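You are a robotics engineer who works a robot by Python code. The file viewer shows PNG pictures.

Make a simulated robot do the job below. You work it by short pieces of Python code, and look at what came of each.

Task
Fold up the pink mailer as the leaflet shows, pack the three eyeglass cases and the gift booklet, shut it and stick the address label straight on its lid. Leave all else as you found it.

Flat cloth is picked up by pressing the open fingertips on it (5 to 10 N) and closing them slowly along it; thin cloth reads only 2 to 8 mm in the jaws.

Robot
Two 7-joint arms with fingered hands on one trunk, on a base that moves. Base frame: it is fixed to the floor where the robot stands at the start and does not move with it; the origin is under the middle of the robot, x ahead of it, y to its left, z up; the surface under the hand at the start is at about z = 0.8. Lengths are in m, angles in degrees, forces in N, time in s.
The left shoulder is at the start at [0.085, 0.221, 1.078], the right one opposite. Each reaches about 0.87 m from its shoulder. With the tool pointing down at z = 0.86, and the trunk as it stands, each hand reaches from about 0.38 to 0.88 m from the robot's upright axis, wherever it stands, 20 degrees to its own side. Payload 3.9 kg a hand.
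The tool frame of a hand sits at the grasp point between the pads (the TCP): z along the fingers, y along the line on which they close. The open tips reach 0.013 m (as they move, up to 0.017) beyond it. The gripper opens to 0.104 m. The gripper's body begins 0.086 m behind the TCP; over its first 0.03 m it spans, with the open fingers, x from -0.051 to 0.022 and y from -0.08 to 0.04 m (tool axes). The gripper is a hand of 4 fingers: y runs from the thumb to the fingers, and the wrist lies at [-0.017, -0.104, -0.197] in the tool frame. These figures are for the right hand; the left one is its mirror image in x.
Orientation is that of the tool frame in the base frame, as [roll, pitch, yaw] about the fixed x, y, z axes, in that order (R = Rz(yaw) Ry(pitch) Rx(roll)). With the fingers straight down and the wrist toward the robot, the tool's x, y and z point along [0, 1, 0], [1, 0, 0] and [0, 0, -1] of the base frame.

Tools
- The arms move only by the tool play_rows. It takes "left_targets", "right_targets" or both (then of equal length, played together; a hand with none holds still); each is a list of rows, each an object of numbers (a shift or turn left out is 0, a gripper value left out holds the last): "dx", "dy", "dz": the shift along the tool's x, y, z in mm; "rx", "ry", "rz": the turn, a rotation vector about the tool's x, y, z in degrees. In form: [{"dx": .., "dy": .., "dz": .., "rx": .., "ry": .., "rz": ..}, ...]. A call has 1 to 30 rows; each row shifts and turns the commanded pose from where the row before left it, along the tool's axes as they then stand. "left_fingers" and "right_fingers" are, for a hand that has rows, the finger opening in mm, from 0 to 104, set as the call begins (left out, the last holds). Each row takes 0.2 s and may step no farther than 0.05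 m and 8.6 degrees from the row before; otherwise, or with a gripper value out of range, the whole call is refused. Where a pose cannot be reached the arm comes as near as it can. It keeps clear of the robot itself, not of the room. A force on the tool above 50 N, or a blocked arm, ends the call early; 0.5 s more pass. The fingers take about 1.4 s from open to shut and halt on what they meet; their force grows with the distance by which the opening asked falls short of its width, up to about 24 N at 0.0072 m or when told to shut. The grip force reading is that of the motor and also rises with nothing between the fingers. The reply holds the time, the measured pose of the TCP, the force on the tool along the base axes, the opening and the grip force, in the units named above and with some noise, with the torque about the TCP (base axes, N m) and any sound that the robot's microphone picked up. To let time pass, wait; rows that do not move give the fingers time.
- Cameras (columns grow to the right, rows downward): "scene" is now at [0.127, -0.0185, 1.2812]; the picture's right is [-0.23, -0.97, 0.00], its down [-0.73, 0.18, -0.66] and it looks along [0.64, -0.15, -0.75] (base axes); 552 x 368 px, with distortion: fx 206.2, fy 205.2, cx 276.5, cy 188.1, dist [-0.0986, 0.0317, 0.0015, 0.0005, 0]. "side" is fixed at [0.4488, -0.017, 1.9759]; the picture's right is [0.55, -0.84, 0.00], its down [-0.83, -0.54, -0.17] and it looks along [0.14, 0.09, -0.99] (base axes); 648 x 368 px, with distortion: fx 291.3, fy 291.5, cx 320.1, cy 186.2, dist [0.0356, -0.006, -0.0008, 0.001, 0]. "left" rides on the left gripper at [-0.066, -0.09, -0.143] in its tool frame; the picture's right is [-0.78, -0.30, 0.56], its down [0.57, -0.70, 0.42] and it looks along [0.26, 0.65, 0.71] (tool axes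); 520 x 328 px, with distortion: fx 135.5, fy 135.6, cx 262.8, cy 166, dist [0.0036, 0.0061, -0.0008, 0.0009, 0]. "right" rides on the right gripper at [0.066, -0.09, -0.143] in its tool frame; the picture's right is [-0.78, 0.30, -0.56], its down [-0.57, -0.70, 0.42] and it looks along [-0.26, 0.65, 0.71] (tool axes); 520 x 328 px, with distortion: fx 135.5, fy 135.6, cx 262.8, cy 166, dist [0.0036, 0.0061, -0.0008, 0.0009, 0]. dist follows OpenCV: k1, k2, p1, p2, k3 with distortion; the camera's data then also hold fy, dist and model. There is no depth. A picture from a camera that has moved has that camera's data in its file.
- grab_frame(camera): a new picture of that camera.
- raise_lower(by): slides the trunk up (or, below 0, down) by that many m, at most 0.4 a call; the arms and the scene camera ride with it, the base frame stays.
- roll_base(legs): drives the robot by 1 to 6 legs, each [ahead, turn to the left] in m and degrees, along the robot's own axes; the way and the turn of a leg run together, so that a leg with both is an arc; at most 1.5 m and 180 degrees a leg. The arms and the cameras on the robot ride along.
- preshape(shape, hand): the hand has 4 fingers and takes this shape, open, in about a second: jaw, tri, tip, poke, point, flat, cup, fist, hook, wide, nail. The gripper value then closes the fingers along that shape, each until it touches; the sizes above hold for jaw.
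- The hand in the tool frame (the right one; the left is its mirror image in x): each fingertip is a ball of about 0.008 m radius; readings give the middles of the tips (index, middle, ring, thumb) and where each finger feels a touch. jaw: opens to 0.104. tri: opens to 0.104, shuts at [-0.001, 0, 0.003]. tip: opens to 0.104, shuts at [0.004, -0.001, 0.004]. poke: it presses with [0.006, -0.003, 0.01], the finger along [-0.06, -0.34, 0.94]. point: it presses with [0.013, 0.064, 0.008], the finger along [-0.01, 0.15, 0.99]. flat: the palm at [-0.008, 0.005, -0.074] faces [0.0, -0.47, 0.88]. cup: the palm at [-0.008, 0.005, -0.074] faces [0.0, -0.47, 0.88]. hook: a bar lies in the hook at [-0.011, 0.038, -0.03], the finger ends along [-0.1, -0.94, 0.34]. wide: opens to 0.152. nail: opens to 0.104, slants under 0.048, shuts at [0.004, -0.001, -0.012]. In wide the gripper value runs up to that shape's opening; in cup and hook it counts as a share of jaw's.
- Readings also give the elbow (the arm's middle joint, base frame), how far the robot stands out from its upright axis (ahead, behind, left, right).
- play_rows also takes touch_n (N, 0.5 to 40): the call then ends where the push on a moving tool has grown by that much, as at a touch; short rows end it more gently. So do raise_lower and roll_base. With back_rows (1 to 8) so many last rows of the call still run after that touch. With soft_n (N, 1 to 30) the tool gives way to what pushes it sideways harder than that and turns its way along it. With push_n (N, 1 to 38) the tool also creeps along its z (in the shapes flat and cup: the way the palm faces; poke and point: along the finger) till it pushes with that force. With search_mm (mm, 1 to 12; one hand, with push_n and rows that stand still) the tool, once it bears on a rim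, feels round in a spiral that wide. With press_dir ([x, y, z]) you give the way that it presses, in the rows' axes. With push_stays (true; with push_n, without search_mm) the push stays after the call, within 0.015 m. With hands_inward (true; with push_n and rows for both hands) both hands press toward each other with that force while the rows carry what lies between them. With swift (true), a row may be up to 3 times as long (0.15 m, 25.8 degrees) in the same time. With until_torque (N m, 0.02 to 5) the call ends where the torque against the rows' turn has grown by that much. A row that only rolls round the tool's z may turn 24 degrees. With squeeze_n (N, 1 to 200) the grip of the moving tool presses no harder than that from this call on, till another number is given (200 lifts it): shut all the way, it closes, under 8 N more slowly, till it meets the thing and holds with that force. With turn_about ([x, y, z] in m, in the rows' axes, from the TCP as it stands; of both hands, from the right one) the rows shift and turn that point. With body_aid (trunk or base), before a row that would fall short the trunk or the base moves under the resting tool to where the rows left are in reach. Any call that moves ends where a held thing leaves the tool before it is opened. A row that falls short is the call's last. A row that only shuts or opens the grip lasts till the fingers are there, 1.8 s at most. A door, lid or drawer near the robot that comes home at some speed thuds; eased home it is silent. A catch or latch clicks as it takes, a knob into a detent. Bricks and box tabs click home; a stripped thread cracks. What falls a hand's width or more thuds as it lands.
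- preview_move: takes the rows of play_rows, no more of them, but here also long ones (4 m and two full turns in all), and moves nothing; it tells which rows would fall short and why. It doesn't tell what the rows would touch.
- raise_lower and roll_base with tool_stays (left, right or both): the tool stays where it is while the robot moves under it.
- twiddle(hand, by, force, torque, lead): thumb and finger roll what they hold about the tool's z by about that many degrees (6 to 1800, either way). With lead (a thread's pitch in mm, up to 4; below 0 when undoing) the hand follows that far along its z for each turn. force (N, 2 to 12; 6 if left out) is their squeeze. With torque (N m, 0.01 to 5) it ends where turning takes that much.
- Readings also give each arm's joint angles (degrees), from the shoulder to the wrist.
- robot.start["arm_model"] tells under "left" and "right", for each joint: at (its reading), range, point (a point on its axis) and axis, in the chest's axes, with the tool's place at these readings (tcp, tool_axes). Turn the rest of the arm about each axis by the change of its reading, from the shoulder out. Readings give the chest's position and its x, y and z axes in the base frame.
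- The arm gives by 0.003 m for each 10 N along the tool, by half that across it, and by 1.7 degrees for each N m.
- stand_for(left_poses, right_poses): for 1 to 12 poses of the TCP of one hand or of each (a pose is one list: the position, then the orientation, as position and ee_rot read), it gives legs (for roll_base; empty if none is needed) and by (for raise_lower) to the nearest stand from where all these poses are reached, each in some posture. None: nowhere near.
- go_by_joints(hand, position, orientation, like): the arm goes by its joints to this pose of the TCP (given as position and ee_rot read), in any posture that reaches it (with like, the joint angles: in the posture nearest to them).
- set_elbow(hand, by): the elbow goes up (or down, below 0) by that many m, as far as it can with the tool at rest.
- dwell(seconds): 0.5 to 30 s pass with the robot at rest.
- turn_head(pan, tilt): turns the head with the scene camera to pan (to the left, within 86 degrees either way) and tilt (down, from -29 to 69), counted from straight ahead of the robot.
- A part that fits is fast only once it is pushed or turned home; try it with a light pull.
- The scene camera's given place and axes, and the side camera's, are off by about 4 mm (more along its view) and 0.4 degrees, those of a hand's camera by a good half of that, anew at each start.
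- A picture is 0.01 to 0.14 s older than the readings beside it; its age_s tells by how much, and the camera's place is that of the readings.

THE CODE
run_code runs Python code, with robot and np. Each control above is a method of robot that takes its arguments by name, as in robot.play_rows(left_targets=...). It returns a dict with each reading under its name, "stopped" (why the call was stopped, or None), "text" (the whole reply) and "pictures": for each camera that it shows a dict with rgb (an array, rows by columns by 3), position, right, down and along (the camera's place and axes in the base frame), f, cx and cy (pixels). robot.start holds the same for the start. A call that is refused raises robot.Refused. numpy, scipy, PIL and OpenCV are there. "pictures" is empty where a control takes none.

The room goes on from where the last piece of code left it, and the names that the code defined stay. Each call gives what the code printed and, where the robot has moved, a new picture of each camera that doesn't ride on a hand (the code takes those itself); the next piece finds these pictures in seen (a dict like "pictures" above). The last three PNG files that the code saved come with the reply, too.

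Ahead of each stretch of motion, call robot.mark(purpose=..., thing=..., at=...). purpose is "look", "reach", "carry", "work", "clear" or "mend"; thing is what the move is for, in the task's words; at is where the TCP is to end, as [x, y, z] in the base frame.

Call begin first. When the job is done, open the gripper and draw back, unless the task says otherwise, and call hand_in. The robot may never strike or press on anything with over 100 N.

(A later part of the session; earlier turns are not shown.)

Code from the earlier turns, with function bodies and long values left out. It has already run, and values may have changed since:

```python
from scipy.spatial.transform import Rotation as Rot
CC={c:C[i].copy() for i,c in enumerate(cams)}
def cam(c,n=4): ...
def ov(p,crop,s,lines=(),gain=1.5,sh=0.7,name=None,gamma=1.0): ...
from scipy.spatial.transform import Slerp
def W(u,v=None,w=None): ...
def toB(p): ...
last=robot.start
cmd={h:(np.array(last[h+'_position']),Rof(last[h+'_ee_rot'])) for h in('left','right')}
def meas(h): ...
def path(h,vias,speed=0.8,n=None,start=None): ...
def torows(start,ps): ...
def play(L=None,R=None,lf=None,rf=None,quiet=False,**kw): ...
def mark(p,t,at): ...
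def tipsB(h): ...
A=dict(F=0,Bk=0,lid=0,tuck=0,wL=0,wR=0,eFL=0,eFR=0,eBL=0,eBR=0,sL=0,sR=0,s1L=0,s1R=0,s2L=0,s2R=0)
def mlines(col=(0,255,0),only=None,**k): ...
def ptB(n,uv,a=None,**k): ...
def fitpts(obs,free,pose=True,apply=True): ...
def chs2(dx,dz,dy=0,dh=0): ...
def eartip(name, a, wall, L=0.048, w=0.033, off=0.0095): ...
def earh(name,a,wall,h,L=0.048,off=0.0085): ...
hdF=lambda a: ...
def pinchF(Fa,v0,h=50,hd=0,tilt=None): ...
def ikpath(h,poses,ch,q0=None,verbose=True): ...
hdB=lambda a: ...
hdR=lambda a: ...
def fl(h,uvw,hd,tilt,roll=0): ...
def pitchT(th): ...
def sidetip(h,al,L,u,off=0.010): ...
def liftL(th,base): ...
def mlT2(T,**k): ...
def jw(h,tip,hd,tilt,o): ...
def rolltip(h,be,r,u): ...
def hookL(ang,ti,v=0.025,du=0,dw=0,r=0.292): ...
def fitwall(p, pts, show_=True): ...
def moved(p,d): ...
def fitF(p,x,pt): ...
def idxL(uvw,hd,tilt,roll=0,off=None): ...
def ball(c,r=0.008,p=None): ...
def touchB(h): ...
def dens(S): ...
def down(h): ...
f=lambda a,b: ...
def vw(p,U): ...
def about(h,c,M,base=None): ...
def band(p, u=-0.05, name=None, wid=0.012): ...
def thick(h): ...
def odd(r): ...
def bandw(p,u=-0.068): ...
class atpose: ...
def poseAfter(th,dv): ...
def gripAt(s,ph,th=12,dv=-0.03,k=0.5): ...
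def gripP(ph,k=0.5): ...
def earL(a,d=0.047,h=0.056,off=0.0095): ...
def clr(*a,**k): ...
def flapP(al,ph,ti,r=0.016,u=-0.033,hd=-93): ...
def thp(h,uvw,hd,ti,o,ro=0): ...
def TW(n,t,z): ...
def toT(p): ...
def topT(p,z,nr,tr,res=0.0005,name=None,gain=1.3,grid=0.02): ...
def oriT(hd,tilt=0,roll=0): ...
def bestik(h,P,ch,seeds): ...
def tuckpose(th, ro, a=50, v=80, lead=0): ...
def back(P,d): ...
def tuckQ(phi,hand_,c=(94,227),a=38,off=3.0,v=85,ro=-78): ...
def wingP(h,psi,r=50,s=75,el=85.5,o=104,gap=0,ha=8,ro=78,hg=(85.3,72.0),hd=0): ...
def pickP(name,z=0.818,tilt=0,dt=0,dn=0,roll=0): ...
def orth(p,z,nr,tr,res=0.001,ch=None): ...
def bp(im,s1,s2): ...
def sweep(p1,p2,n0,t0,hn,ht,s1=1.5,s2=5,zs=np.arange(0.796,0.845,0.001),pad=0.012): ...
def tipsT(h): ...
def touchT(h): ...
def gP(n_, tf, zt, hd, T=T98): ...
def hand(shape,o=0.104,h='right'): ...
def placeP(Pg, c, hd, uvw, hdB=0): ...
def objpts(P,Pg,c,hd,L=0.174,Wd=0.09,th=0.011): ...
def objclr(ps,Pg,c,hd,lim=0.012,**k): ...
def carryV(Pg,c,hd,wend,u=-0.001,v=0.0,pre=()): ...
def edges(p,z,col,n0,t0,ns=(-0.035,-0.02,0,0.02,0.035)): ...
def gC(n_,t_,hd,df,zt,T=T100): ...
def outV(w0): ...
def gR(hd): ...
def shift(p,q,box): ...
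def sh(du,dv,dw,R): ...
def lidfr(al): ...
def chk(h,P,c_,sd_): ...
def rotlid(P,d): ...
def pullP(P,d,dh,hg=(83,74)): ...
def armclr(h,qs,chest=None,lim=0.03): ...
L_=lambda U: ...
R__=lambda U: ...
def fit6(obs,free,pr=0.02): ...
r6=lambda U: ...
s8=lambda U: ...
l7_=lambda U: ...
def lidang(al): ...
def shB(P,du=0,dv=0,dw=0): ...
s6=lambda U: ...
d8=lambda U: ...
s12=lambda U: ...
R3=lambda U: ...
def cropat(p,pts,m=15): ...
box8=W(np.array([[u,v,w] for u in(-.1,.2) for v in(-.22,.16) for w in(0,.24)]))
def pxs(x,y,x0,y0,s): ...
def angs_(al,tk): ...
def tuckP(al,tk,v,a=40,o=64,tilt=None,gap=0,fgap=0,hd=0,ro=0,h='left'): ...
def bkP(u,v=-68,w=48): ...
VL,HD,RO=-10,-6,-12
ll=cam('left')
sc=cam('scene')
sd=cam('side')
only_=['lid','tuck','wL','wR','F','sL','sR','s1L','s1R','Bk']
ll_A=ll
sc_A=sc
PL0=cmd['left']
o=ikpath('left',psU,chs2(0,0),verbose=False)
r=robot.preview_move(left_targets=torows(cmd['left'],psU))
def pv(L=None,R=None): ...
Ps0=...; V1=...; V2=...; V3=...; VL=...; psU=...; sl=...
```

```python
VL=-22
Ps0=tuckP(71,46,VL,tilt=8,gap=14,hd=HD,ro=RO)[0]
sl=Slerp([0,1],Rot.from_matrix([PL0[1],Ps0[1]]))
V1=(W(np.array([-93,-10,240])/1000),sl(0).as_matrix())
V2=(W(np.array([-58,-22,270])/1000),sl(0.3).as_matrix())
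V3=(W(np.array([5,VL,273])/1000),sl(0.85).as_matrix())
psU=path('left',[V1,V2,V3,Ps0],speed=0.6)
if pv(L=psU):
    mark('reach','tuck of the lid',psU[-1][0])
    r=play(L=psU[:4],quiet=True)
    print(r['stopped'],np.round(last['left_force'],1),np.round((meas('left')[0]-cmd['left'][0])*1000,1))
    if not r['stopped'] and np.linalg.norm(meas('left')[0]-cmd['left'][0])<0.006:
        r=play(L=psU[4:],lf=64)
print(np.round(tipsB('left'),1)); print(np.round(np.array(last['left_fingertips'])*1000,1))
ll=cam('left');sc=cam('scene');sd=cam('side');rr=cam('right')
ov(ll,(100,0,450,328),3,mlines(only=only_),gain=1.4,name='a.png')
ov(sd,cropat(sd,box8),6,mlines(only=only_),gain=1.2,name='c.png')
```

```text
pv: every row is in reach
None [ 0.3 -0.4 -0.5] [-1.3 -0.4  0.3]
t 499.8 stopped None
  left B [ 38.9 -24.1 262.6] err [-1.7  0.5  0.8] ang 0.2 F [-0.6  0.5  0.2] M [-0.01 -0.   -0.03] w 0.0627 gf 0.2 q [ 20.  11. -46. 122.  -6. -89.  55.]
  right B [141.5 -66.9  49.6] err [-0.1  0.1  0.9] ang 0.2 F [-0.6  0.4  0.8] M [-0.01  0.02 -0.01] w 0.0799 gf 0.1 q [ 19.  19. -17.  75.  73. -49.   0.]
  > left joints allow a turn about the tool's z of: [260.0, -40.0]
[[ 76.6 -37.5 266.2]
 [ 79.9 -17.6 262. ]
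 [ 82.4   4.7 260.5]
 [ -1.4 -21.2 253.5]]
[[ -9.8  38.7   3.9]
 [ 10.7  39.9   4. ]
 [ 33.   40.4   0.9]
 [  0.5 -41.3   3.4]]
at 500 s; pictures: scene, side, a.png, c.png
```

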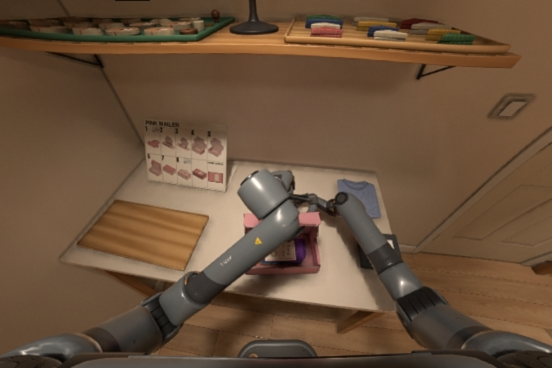

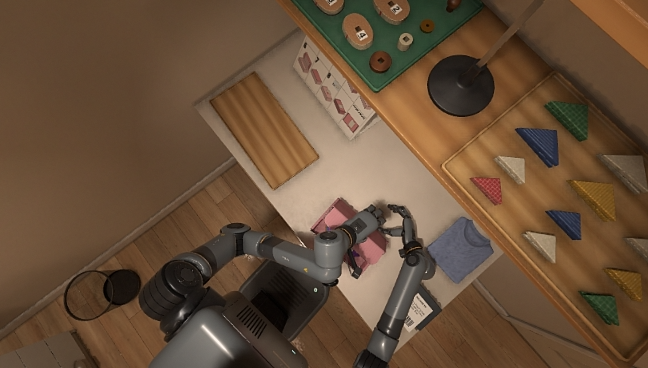

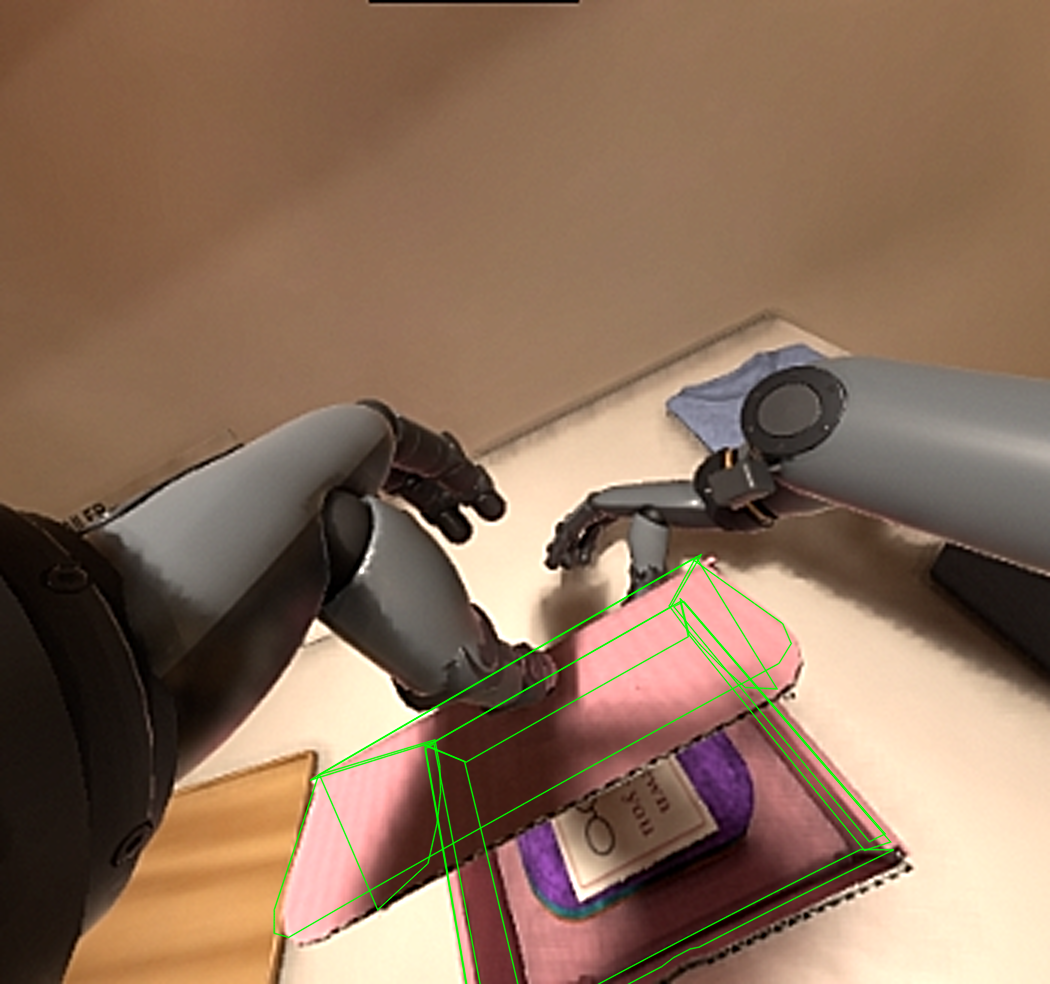

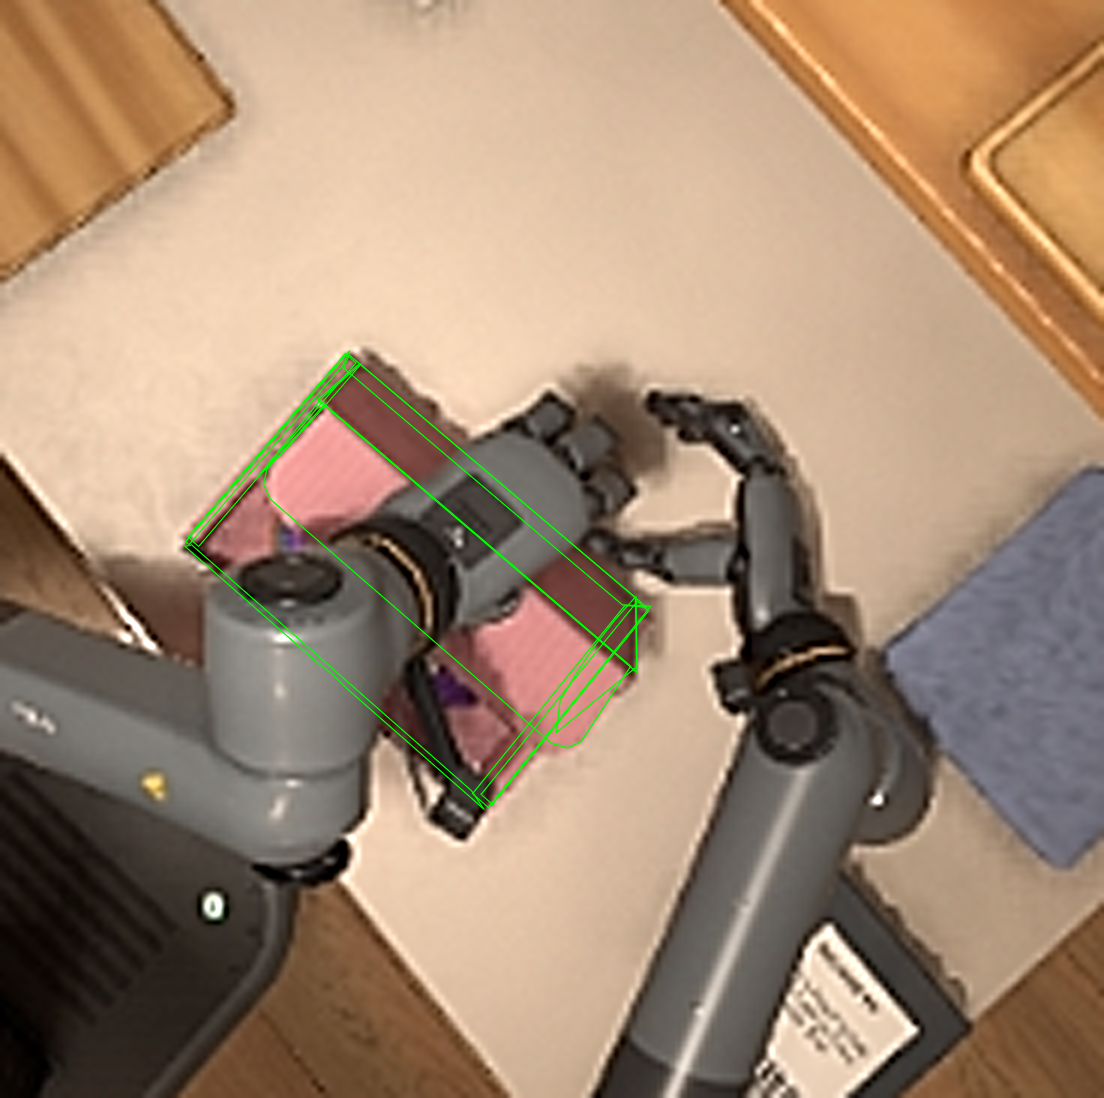

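```python
ll_B=ll
ov(ll,(310,170,430,328),6,mlines(only=only_),gain=1.5,name='a.png')
ov(ll,(310,170,430,328),6,[],gain=1.5,name='b.png')
ov(ll_A,(250,110,380,255),7,mlines(only=only_),gain=1.5,name='c.png')
```

```text
at 500 s; pictures: a.png, b.png, c.png
```

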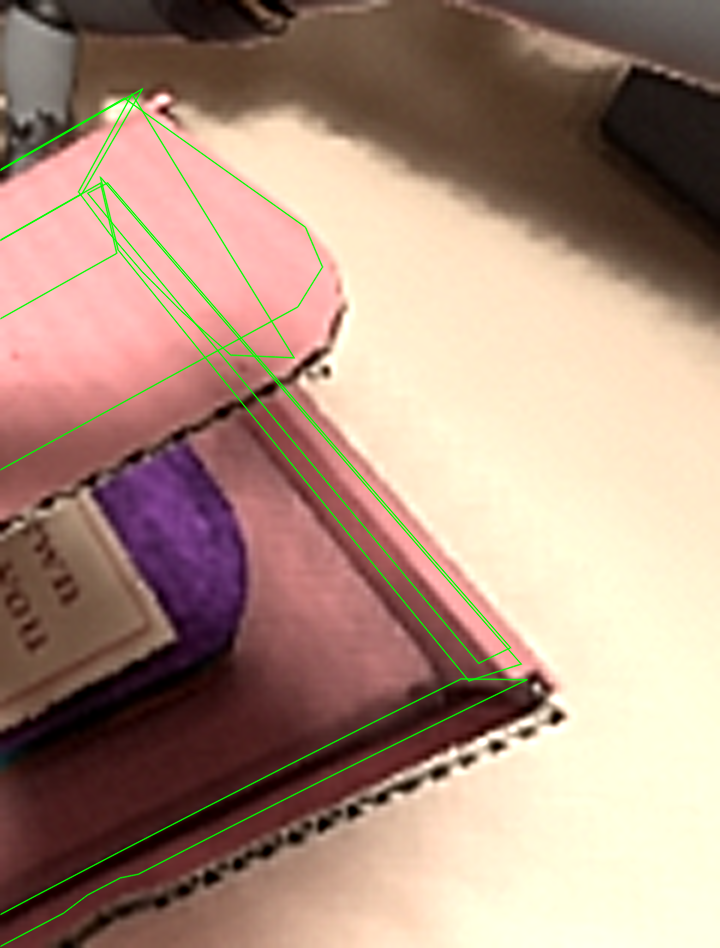

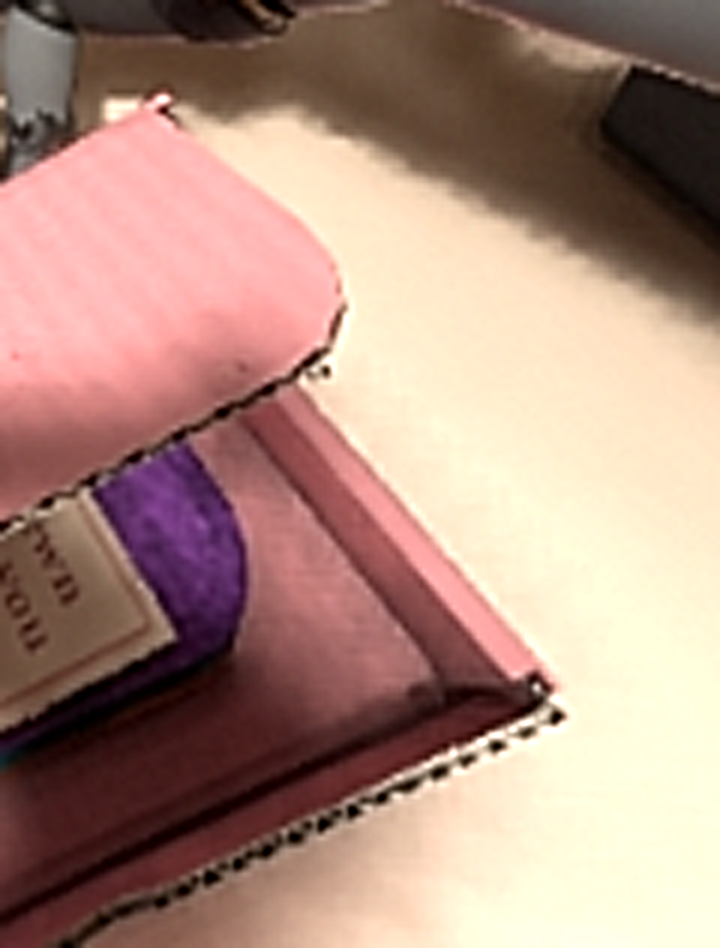

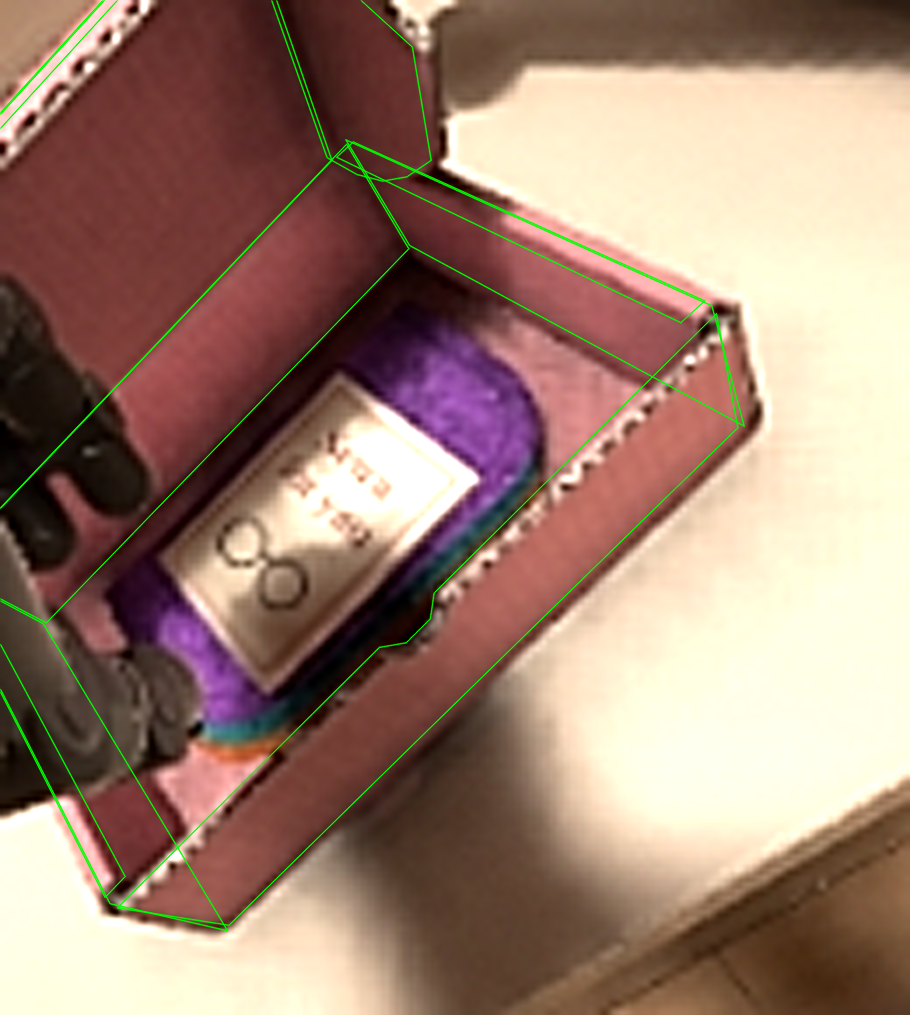

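```python
ov(sd,(305,190,400,280),11,[],gain=1.3,name='a.png')
ov(sd,(305,190,400,280),11,mlines(only=only_),gain=1.3,name='b.png')
ov(sc_A,(235,200,330,285),11,mlines(only=only_),gain=1.6,name='c.png')
print(CC)
```

```text
{'scene': array([ 0.001 , -0.0005, -0.0047, -0.0059, -0.0002, -0.0059]), 'side': array([ 0.0013, -0.0005,  0.0021, -0.0017, -0.0031, -0.0012]), 'left': array([-0.0004,  0.0002,  0.0006,  0.002 , -0.0015,  0.001 ]), 'right': array([-0.0004,  0.0002,  0.0001, -0.0005,  0.0005,  0.0013])}
at 500 s; pictures: a.png, b.png, c.png
```

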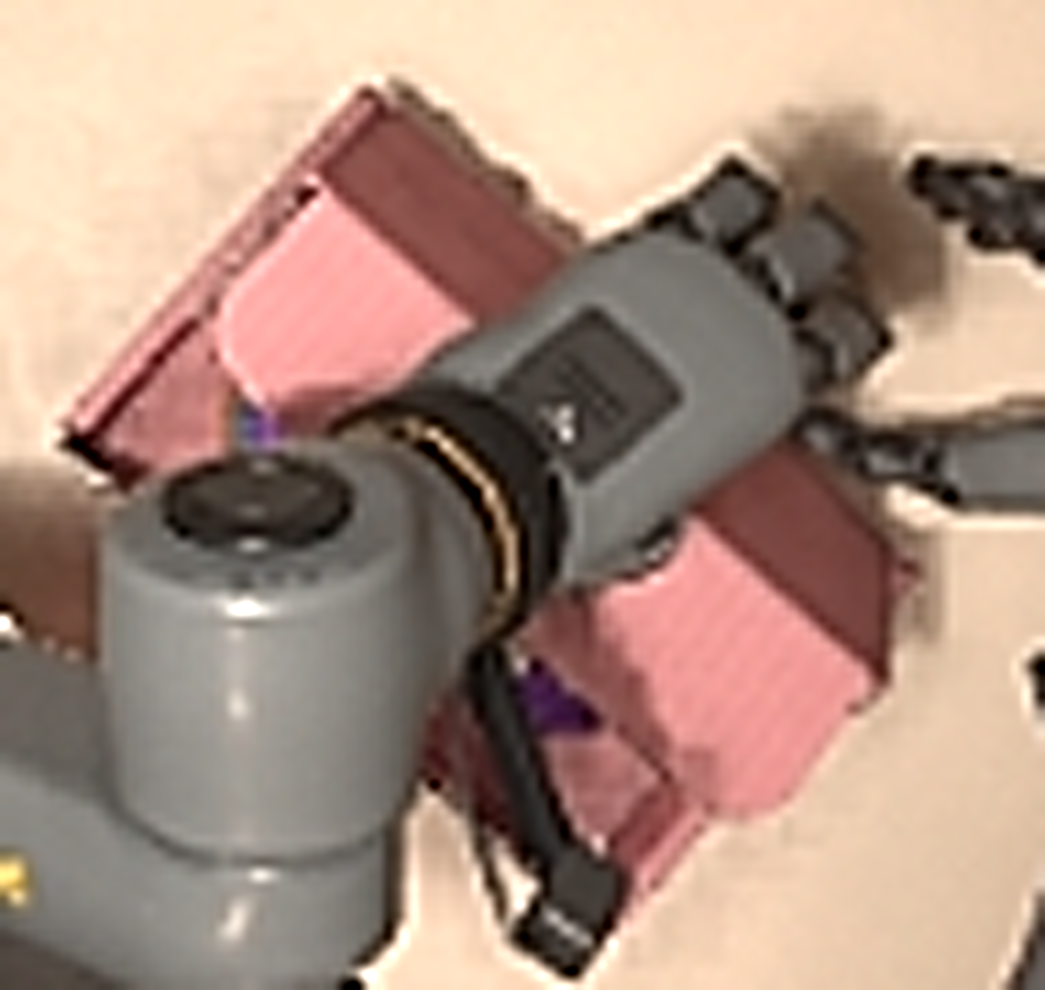

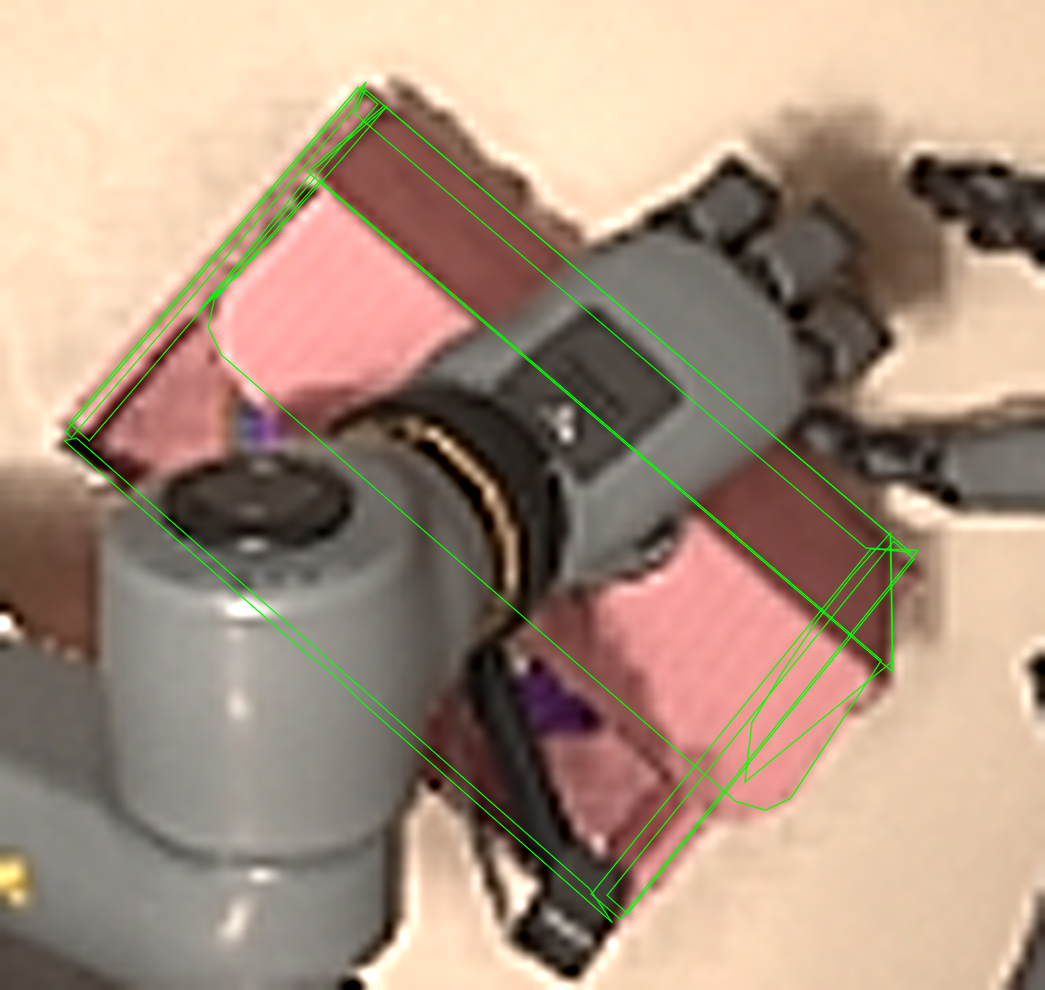

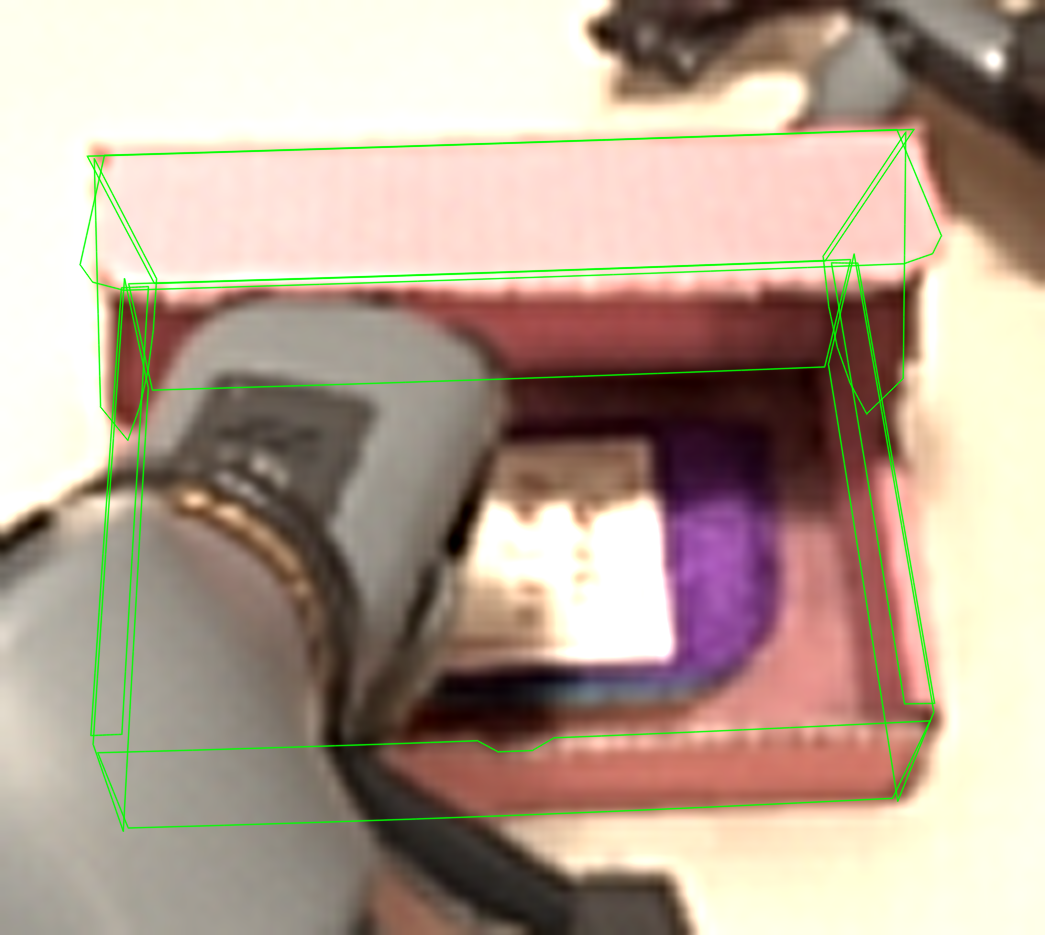

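```python
obs=[(sd,'lid',(305,111.5),pxs(312,175,305,190,11)),(sd,'lid',(305,-111.5),pxs(885,688,305,190,11)),
(sd,'Bk',(151.5,122),pxs(372,88,305,190,11)),(sd,'Bk',(151.5,-122),pxs(918,570,305,190,11)),(sd,'F',(-151.5,122),pxs(62,443,305,190,11)),
(sc_A,'lid',(305,111.5),pxs(97,153,235,200,11)),(sc_A,'lid',(305,-111.5),pxs(920,128,235,200,11)),(sc_A,'F',(-151.5,-122),pxs(937,730,235,200,11)),
(ll_A,'F',(-151.5,-122,-1),pxs(735,318,250,110,7)),(ll_A,'F',(-151.5,122,-1),pxs(110,912,250,110,7)),(ll_A,'F',(-79,122,-2),pxs(225,932,250,110,7)),(ll_A,'F',(-79,-122,-2),pxs(757,418,250,110,7)),
(ll_B,'F',(-151.5,-122,-1),pxs(560,712,310,170,6)),(ll_B,'lid',(305,-111.5),pxs(165,100,310,170,6)),(ll_B,'lid',(305,111.5),pxs(318,780,100,0,3)),(ll_B,'wR',(277,-175),pxs(322,372,310,170,6))]
x=fitpts(obs,['lid','wR','F'],apply=True)
for tk in (50,):
    ov(ll_B,(160,150,430,328),4,mlines(only=only_,tuck=tk),gain=1.4,name='a.png')
    ov(ll_A,(200,60,400,260),5,mlines(only=only_,tuck=tk),gain=1.4,name='b.png')
    ov(sc_A,(235,200,330,285),11,mlines(only=only_,tuck=tk),gain=1.6,name='c.png')
```

```text
du,dv,dyaw [-0.12 -1.75 -1.14] {'lid': np.float64(19.5), 'wR': np.float64(91.3), 'F': np.float64(85.5)} res [-0.   0.2  0.2  0.1 -0.  -0.1 -0.  -0.2 -0.2 -0.6 -0.1  0.5  0.4  1.5  0.2  0.5  0.9 -0.1  0.6  0.4 -0.1 -0.6 -0.2  1.7  0.1 -1.   0.  -0.  -1.1
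 -0.4 -0.1 -0.3]
at 500 s; pictures: a.png, b.png, c.png
```

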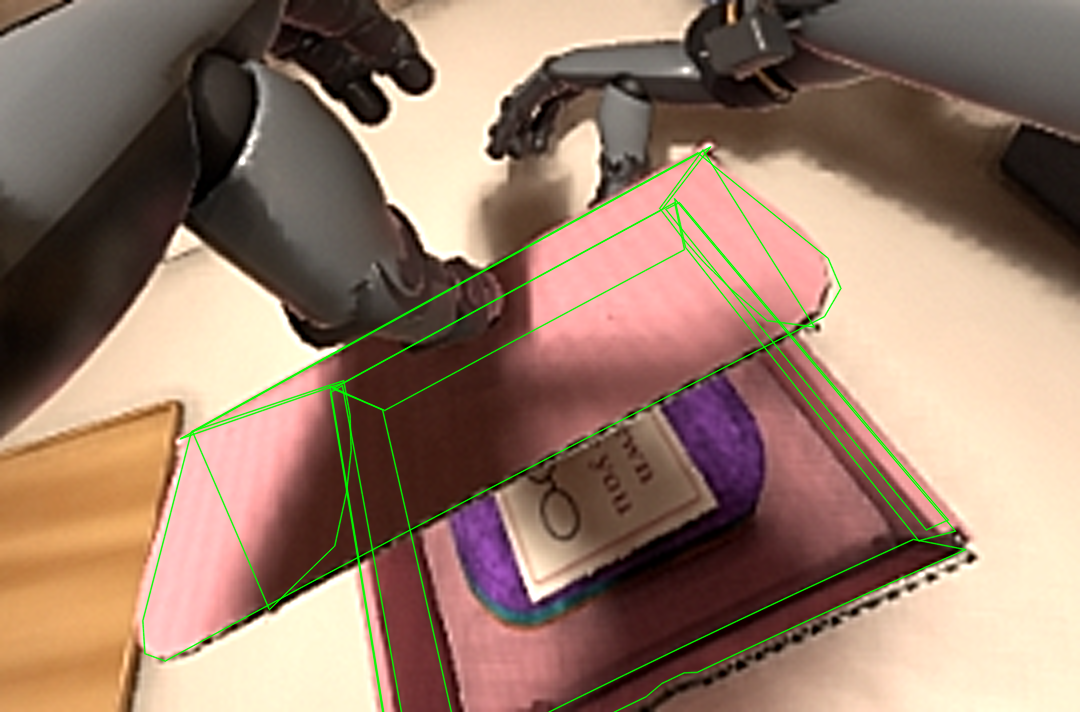

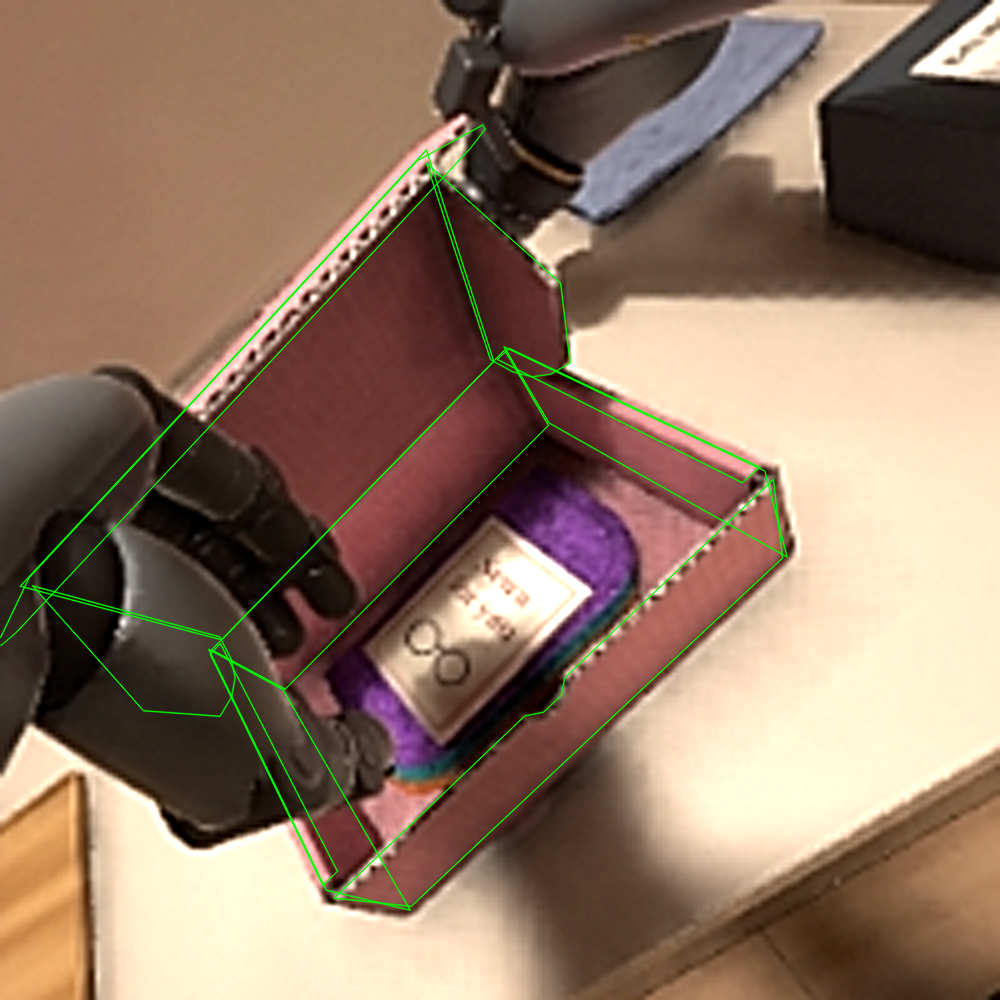

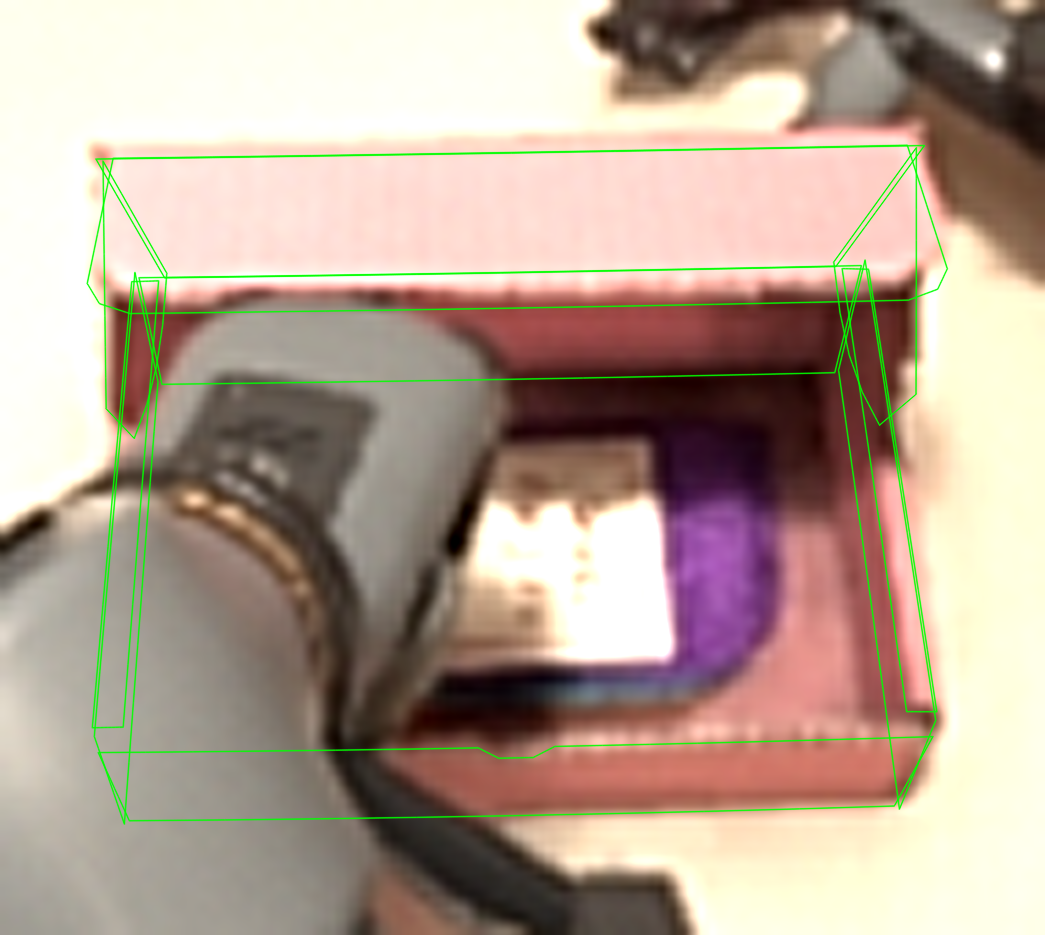

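```python
A['tuck']=48
print(np.round(tipsB('left'),1),np.round(tipsB('right'),1))
seq=[(69.6,48,7,0),(65,52,6,0),(60,56,4,0),(55,61,3,0),(50,67,1,0),(45,76,-1,0)]
vias=[tuckP(al,tk,VL,tilt=t,gap=g,hd=HD,ro=RO)[0] for al,tk,t,g in seq]
ps=path('left',vias,speed=0.33)
print(len(ps))
clr('left',vias,'jaw',0.064,lim=0.008,angs=[angs_(al,tk) for al,tk,t,g in seq],other=('right','jaw',0.077,cmd['right']))
if pv(L=ps):
    mark('work','lid and tuck of the mailer',ps[-1][0])
    r=play(L=ps+[ps[-1]]*2)
    print(np.round(tipsB('left'),1))
    ll=cam('left');sc=cam('scene');sd=cam('side');rr=cam('right')
    an=angs_(45,76)
    ov(ll,(130,120,450,328),3.3,mlines(only=only_,**an),gain=1.4,name='a.png')
    ov(rr,(0,0,520,328),2,mlines(only=only_,**an),gain=1.6,name='b.png')
    ov(sd,(305,190,400,280),11,mlines(only=['lid','tuck','F'],**an),gain=1.3,name='c.png')
```

```text
[[ 77.4 -34.2 266.2]
 [ 80.3 -14.3 262. ]
 [ 82.4   8.1 260.5]
 [ -0.9 -19.5 253.5]] [[185.5 -42.2  55.2]
 [188.8 -56.9  38.5]
 [192.3 -73.9  24.1]
 [ 95.3 -69.4  48.4]]
9
    left ('thumb', 'tuck') [(0, 0), (1, 0), (2, 0), (3, 0), (4, 0), (5, 0)]
    left ('middle', 'lid') [(5, 8)]
  pv: every row is in reach
t 502.4 stopped None
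  left B [-31.2 -25.3 167.9] err [-1.5  0.7 -0.5] ang 0.1 F [-1.6 -0.5  2.2] M [-0.02  0.11  0.03] w 0.0644 gf 0.1 q [  8.  15. -53. 123.  -7. -85.  57.]
  right B [142.6 -62.7  49.7] err [-0.3 -0.2  1. ] ang 0.3 F [ 0.2  1.  -0.2] M [-0.    0.03 -0.01] w 0.0799 gf 0.1 q [ 19.  19. -17.  75.  73. -49.   0.]
  > left_mean force: [-1.03, -0.89, 1.73]
  > left_touch: [-, -, -, [0.0042, -0.0431, 0.011]]
  > right_mean force: [0.1, 0.32, 0.26]
  > left joints allow a turn about the tool's z of: [260.0, -40.0]
[[  6.1 -39.8 165.4]
 [  9.4 -20.  161.1]
 [ 12.3   2.2 159.5]
 [-72.5 -21.2 165.3]]
at 502 s; pictures: scene, side, a.png, b.png, c.png
```

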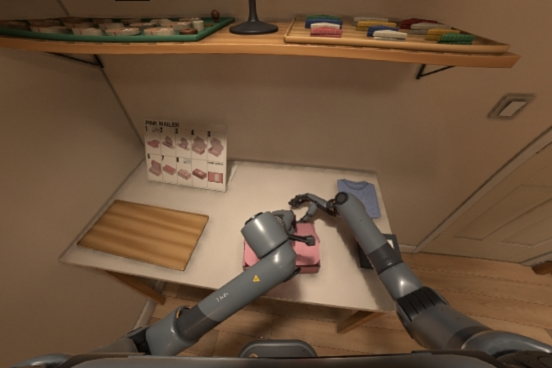

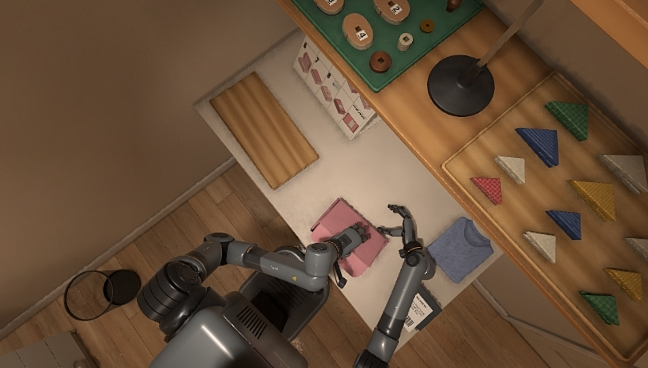

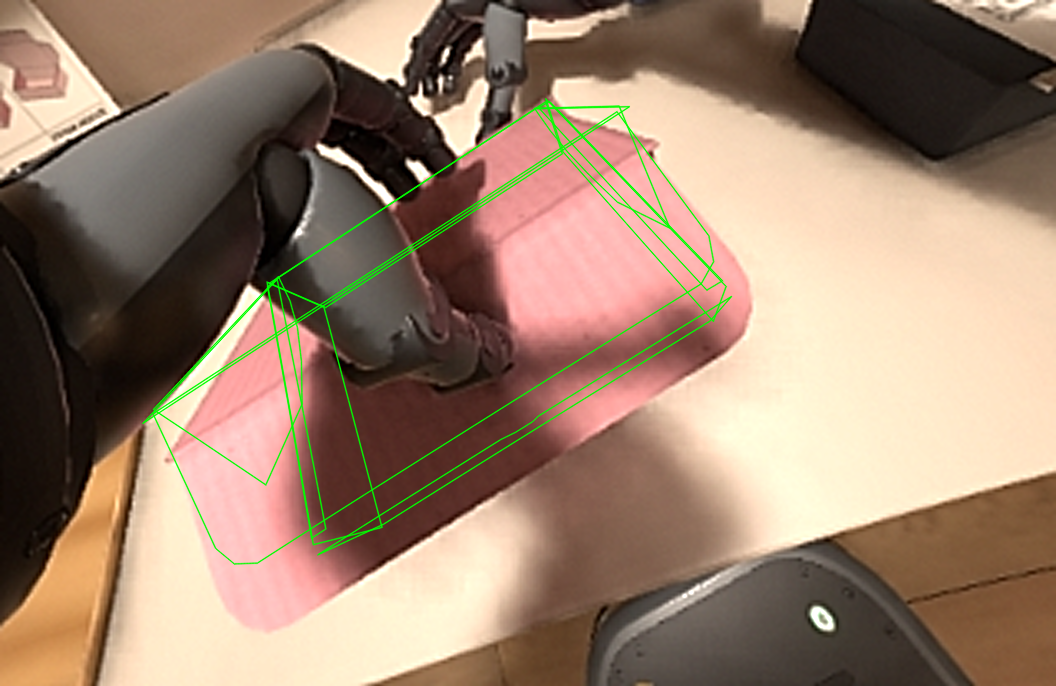

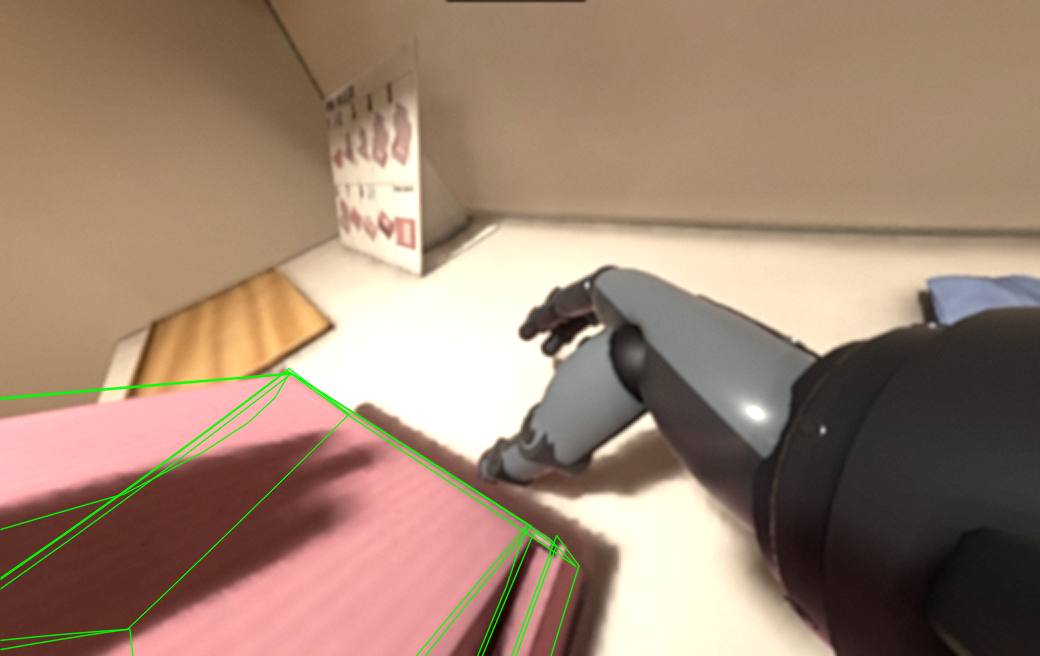

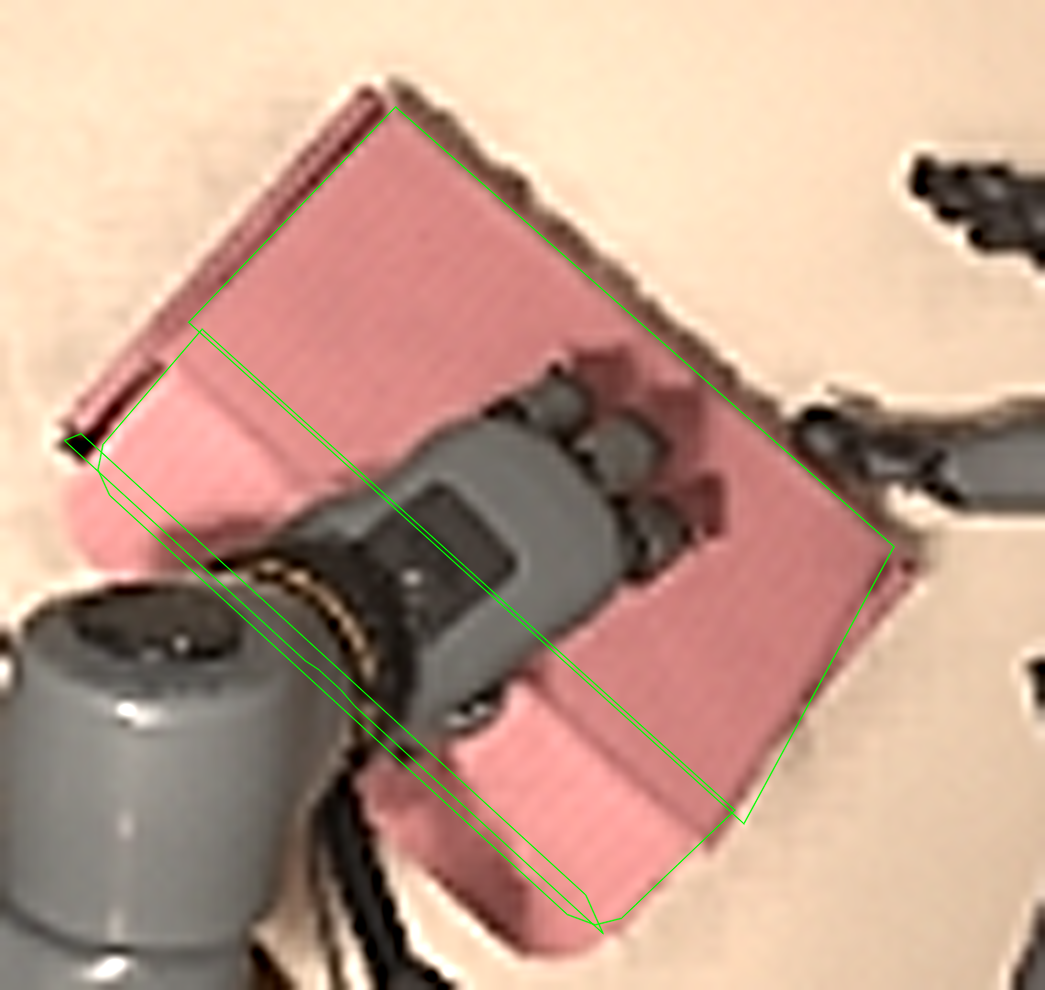

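```python
obs=[(sd,'lid',(305,111.5),pxs(163,358,305,190,11)),(sd,'lid',(305,-111.5),pxs(712,848,305,190,11)),
(ll,'lid',(305,111.5),pxs(165,461,130,120,3.3)),(ll,'lid',(305,-111.5),pxs(657,143,130,120,3.3))]
x=fitpts(obs,['lid'],pose=False,apply=True)
print('lid elev',180-A['lid']-A['Bk'])
for tk in (54,):
    ov(ll,(130,120,450,328),3.3,mlines(only=['lid','tuck','wL','wR','F'],tuck=tk),gain=1.4,name='a.png')
    ov(rr,(0,150,330,328),3.3,mlines(only=['lid','wR','sR','s1R'],tuck=tk),gain=1.8,name='b.png')
    ov(sc,(235,200,330,285),11,mlines(only=['lid','tuck','wL','wR','F'],tuck=tk),gain=1.4,name='c.png')
p,R=meas('left'); print(np.round(toB(p+R@np.array([0.0042,-0.0431,0.011]))*1000,1), ptB('lid',(305,0,-2))*1000)
```

```text
du,dv,dyaw [-0.  0.  0.] {'lid': np.float64(50.7)} res [-0.  -0.5 -0.1  0.1  2.  -1.7 -1.6  0.7]
lid elev 38.41469268445606
[-74.  -18.7 157. ] [-41.7589   0.     167.6521]
at 502 s; pictures: a.png, b.png, c.png
```

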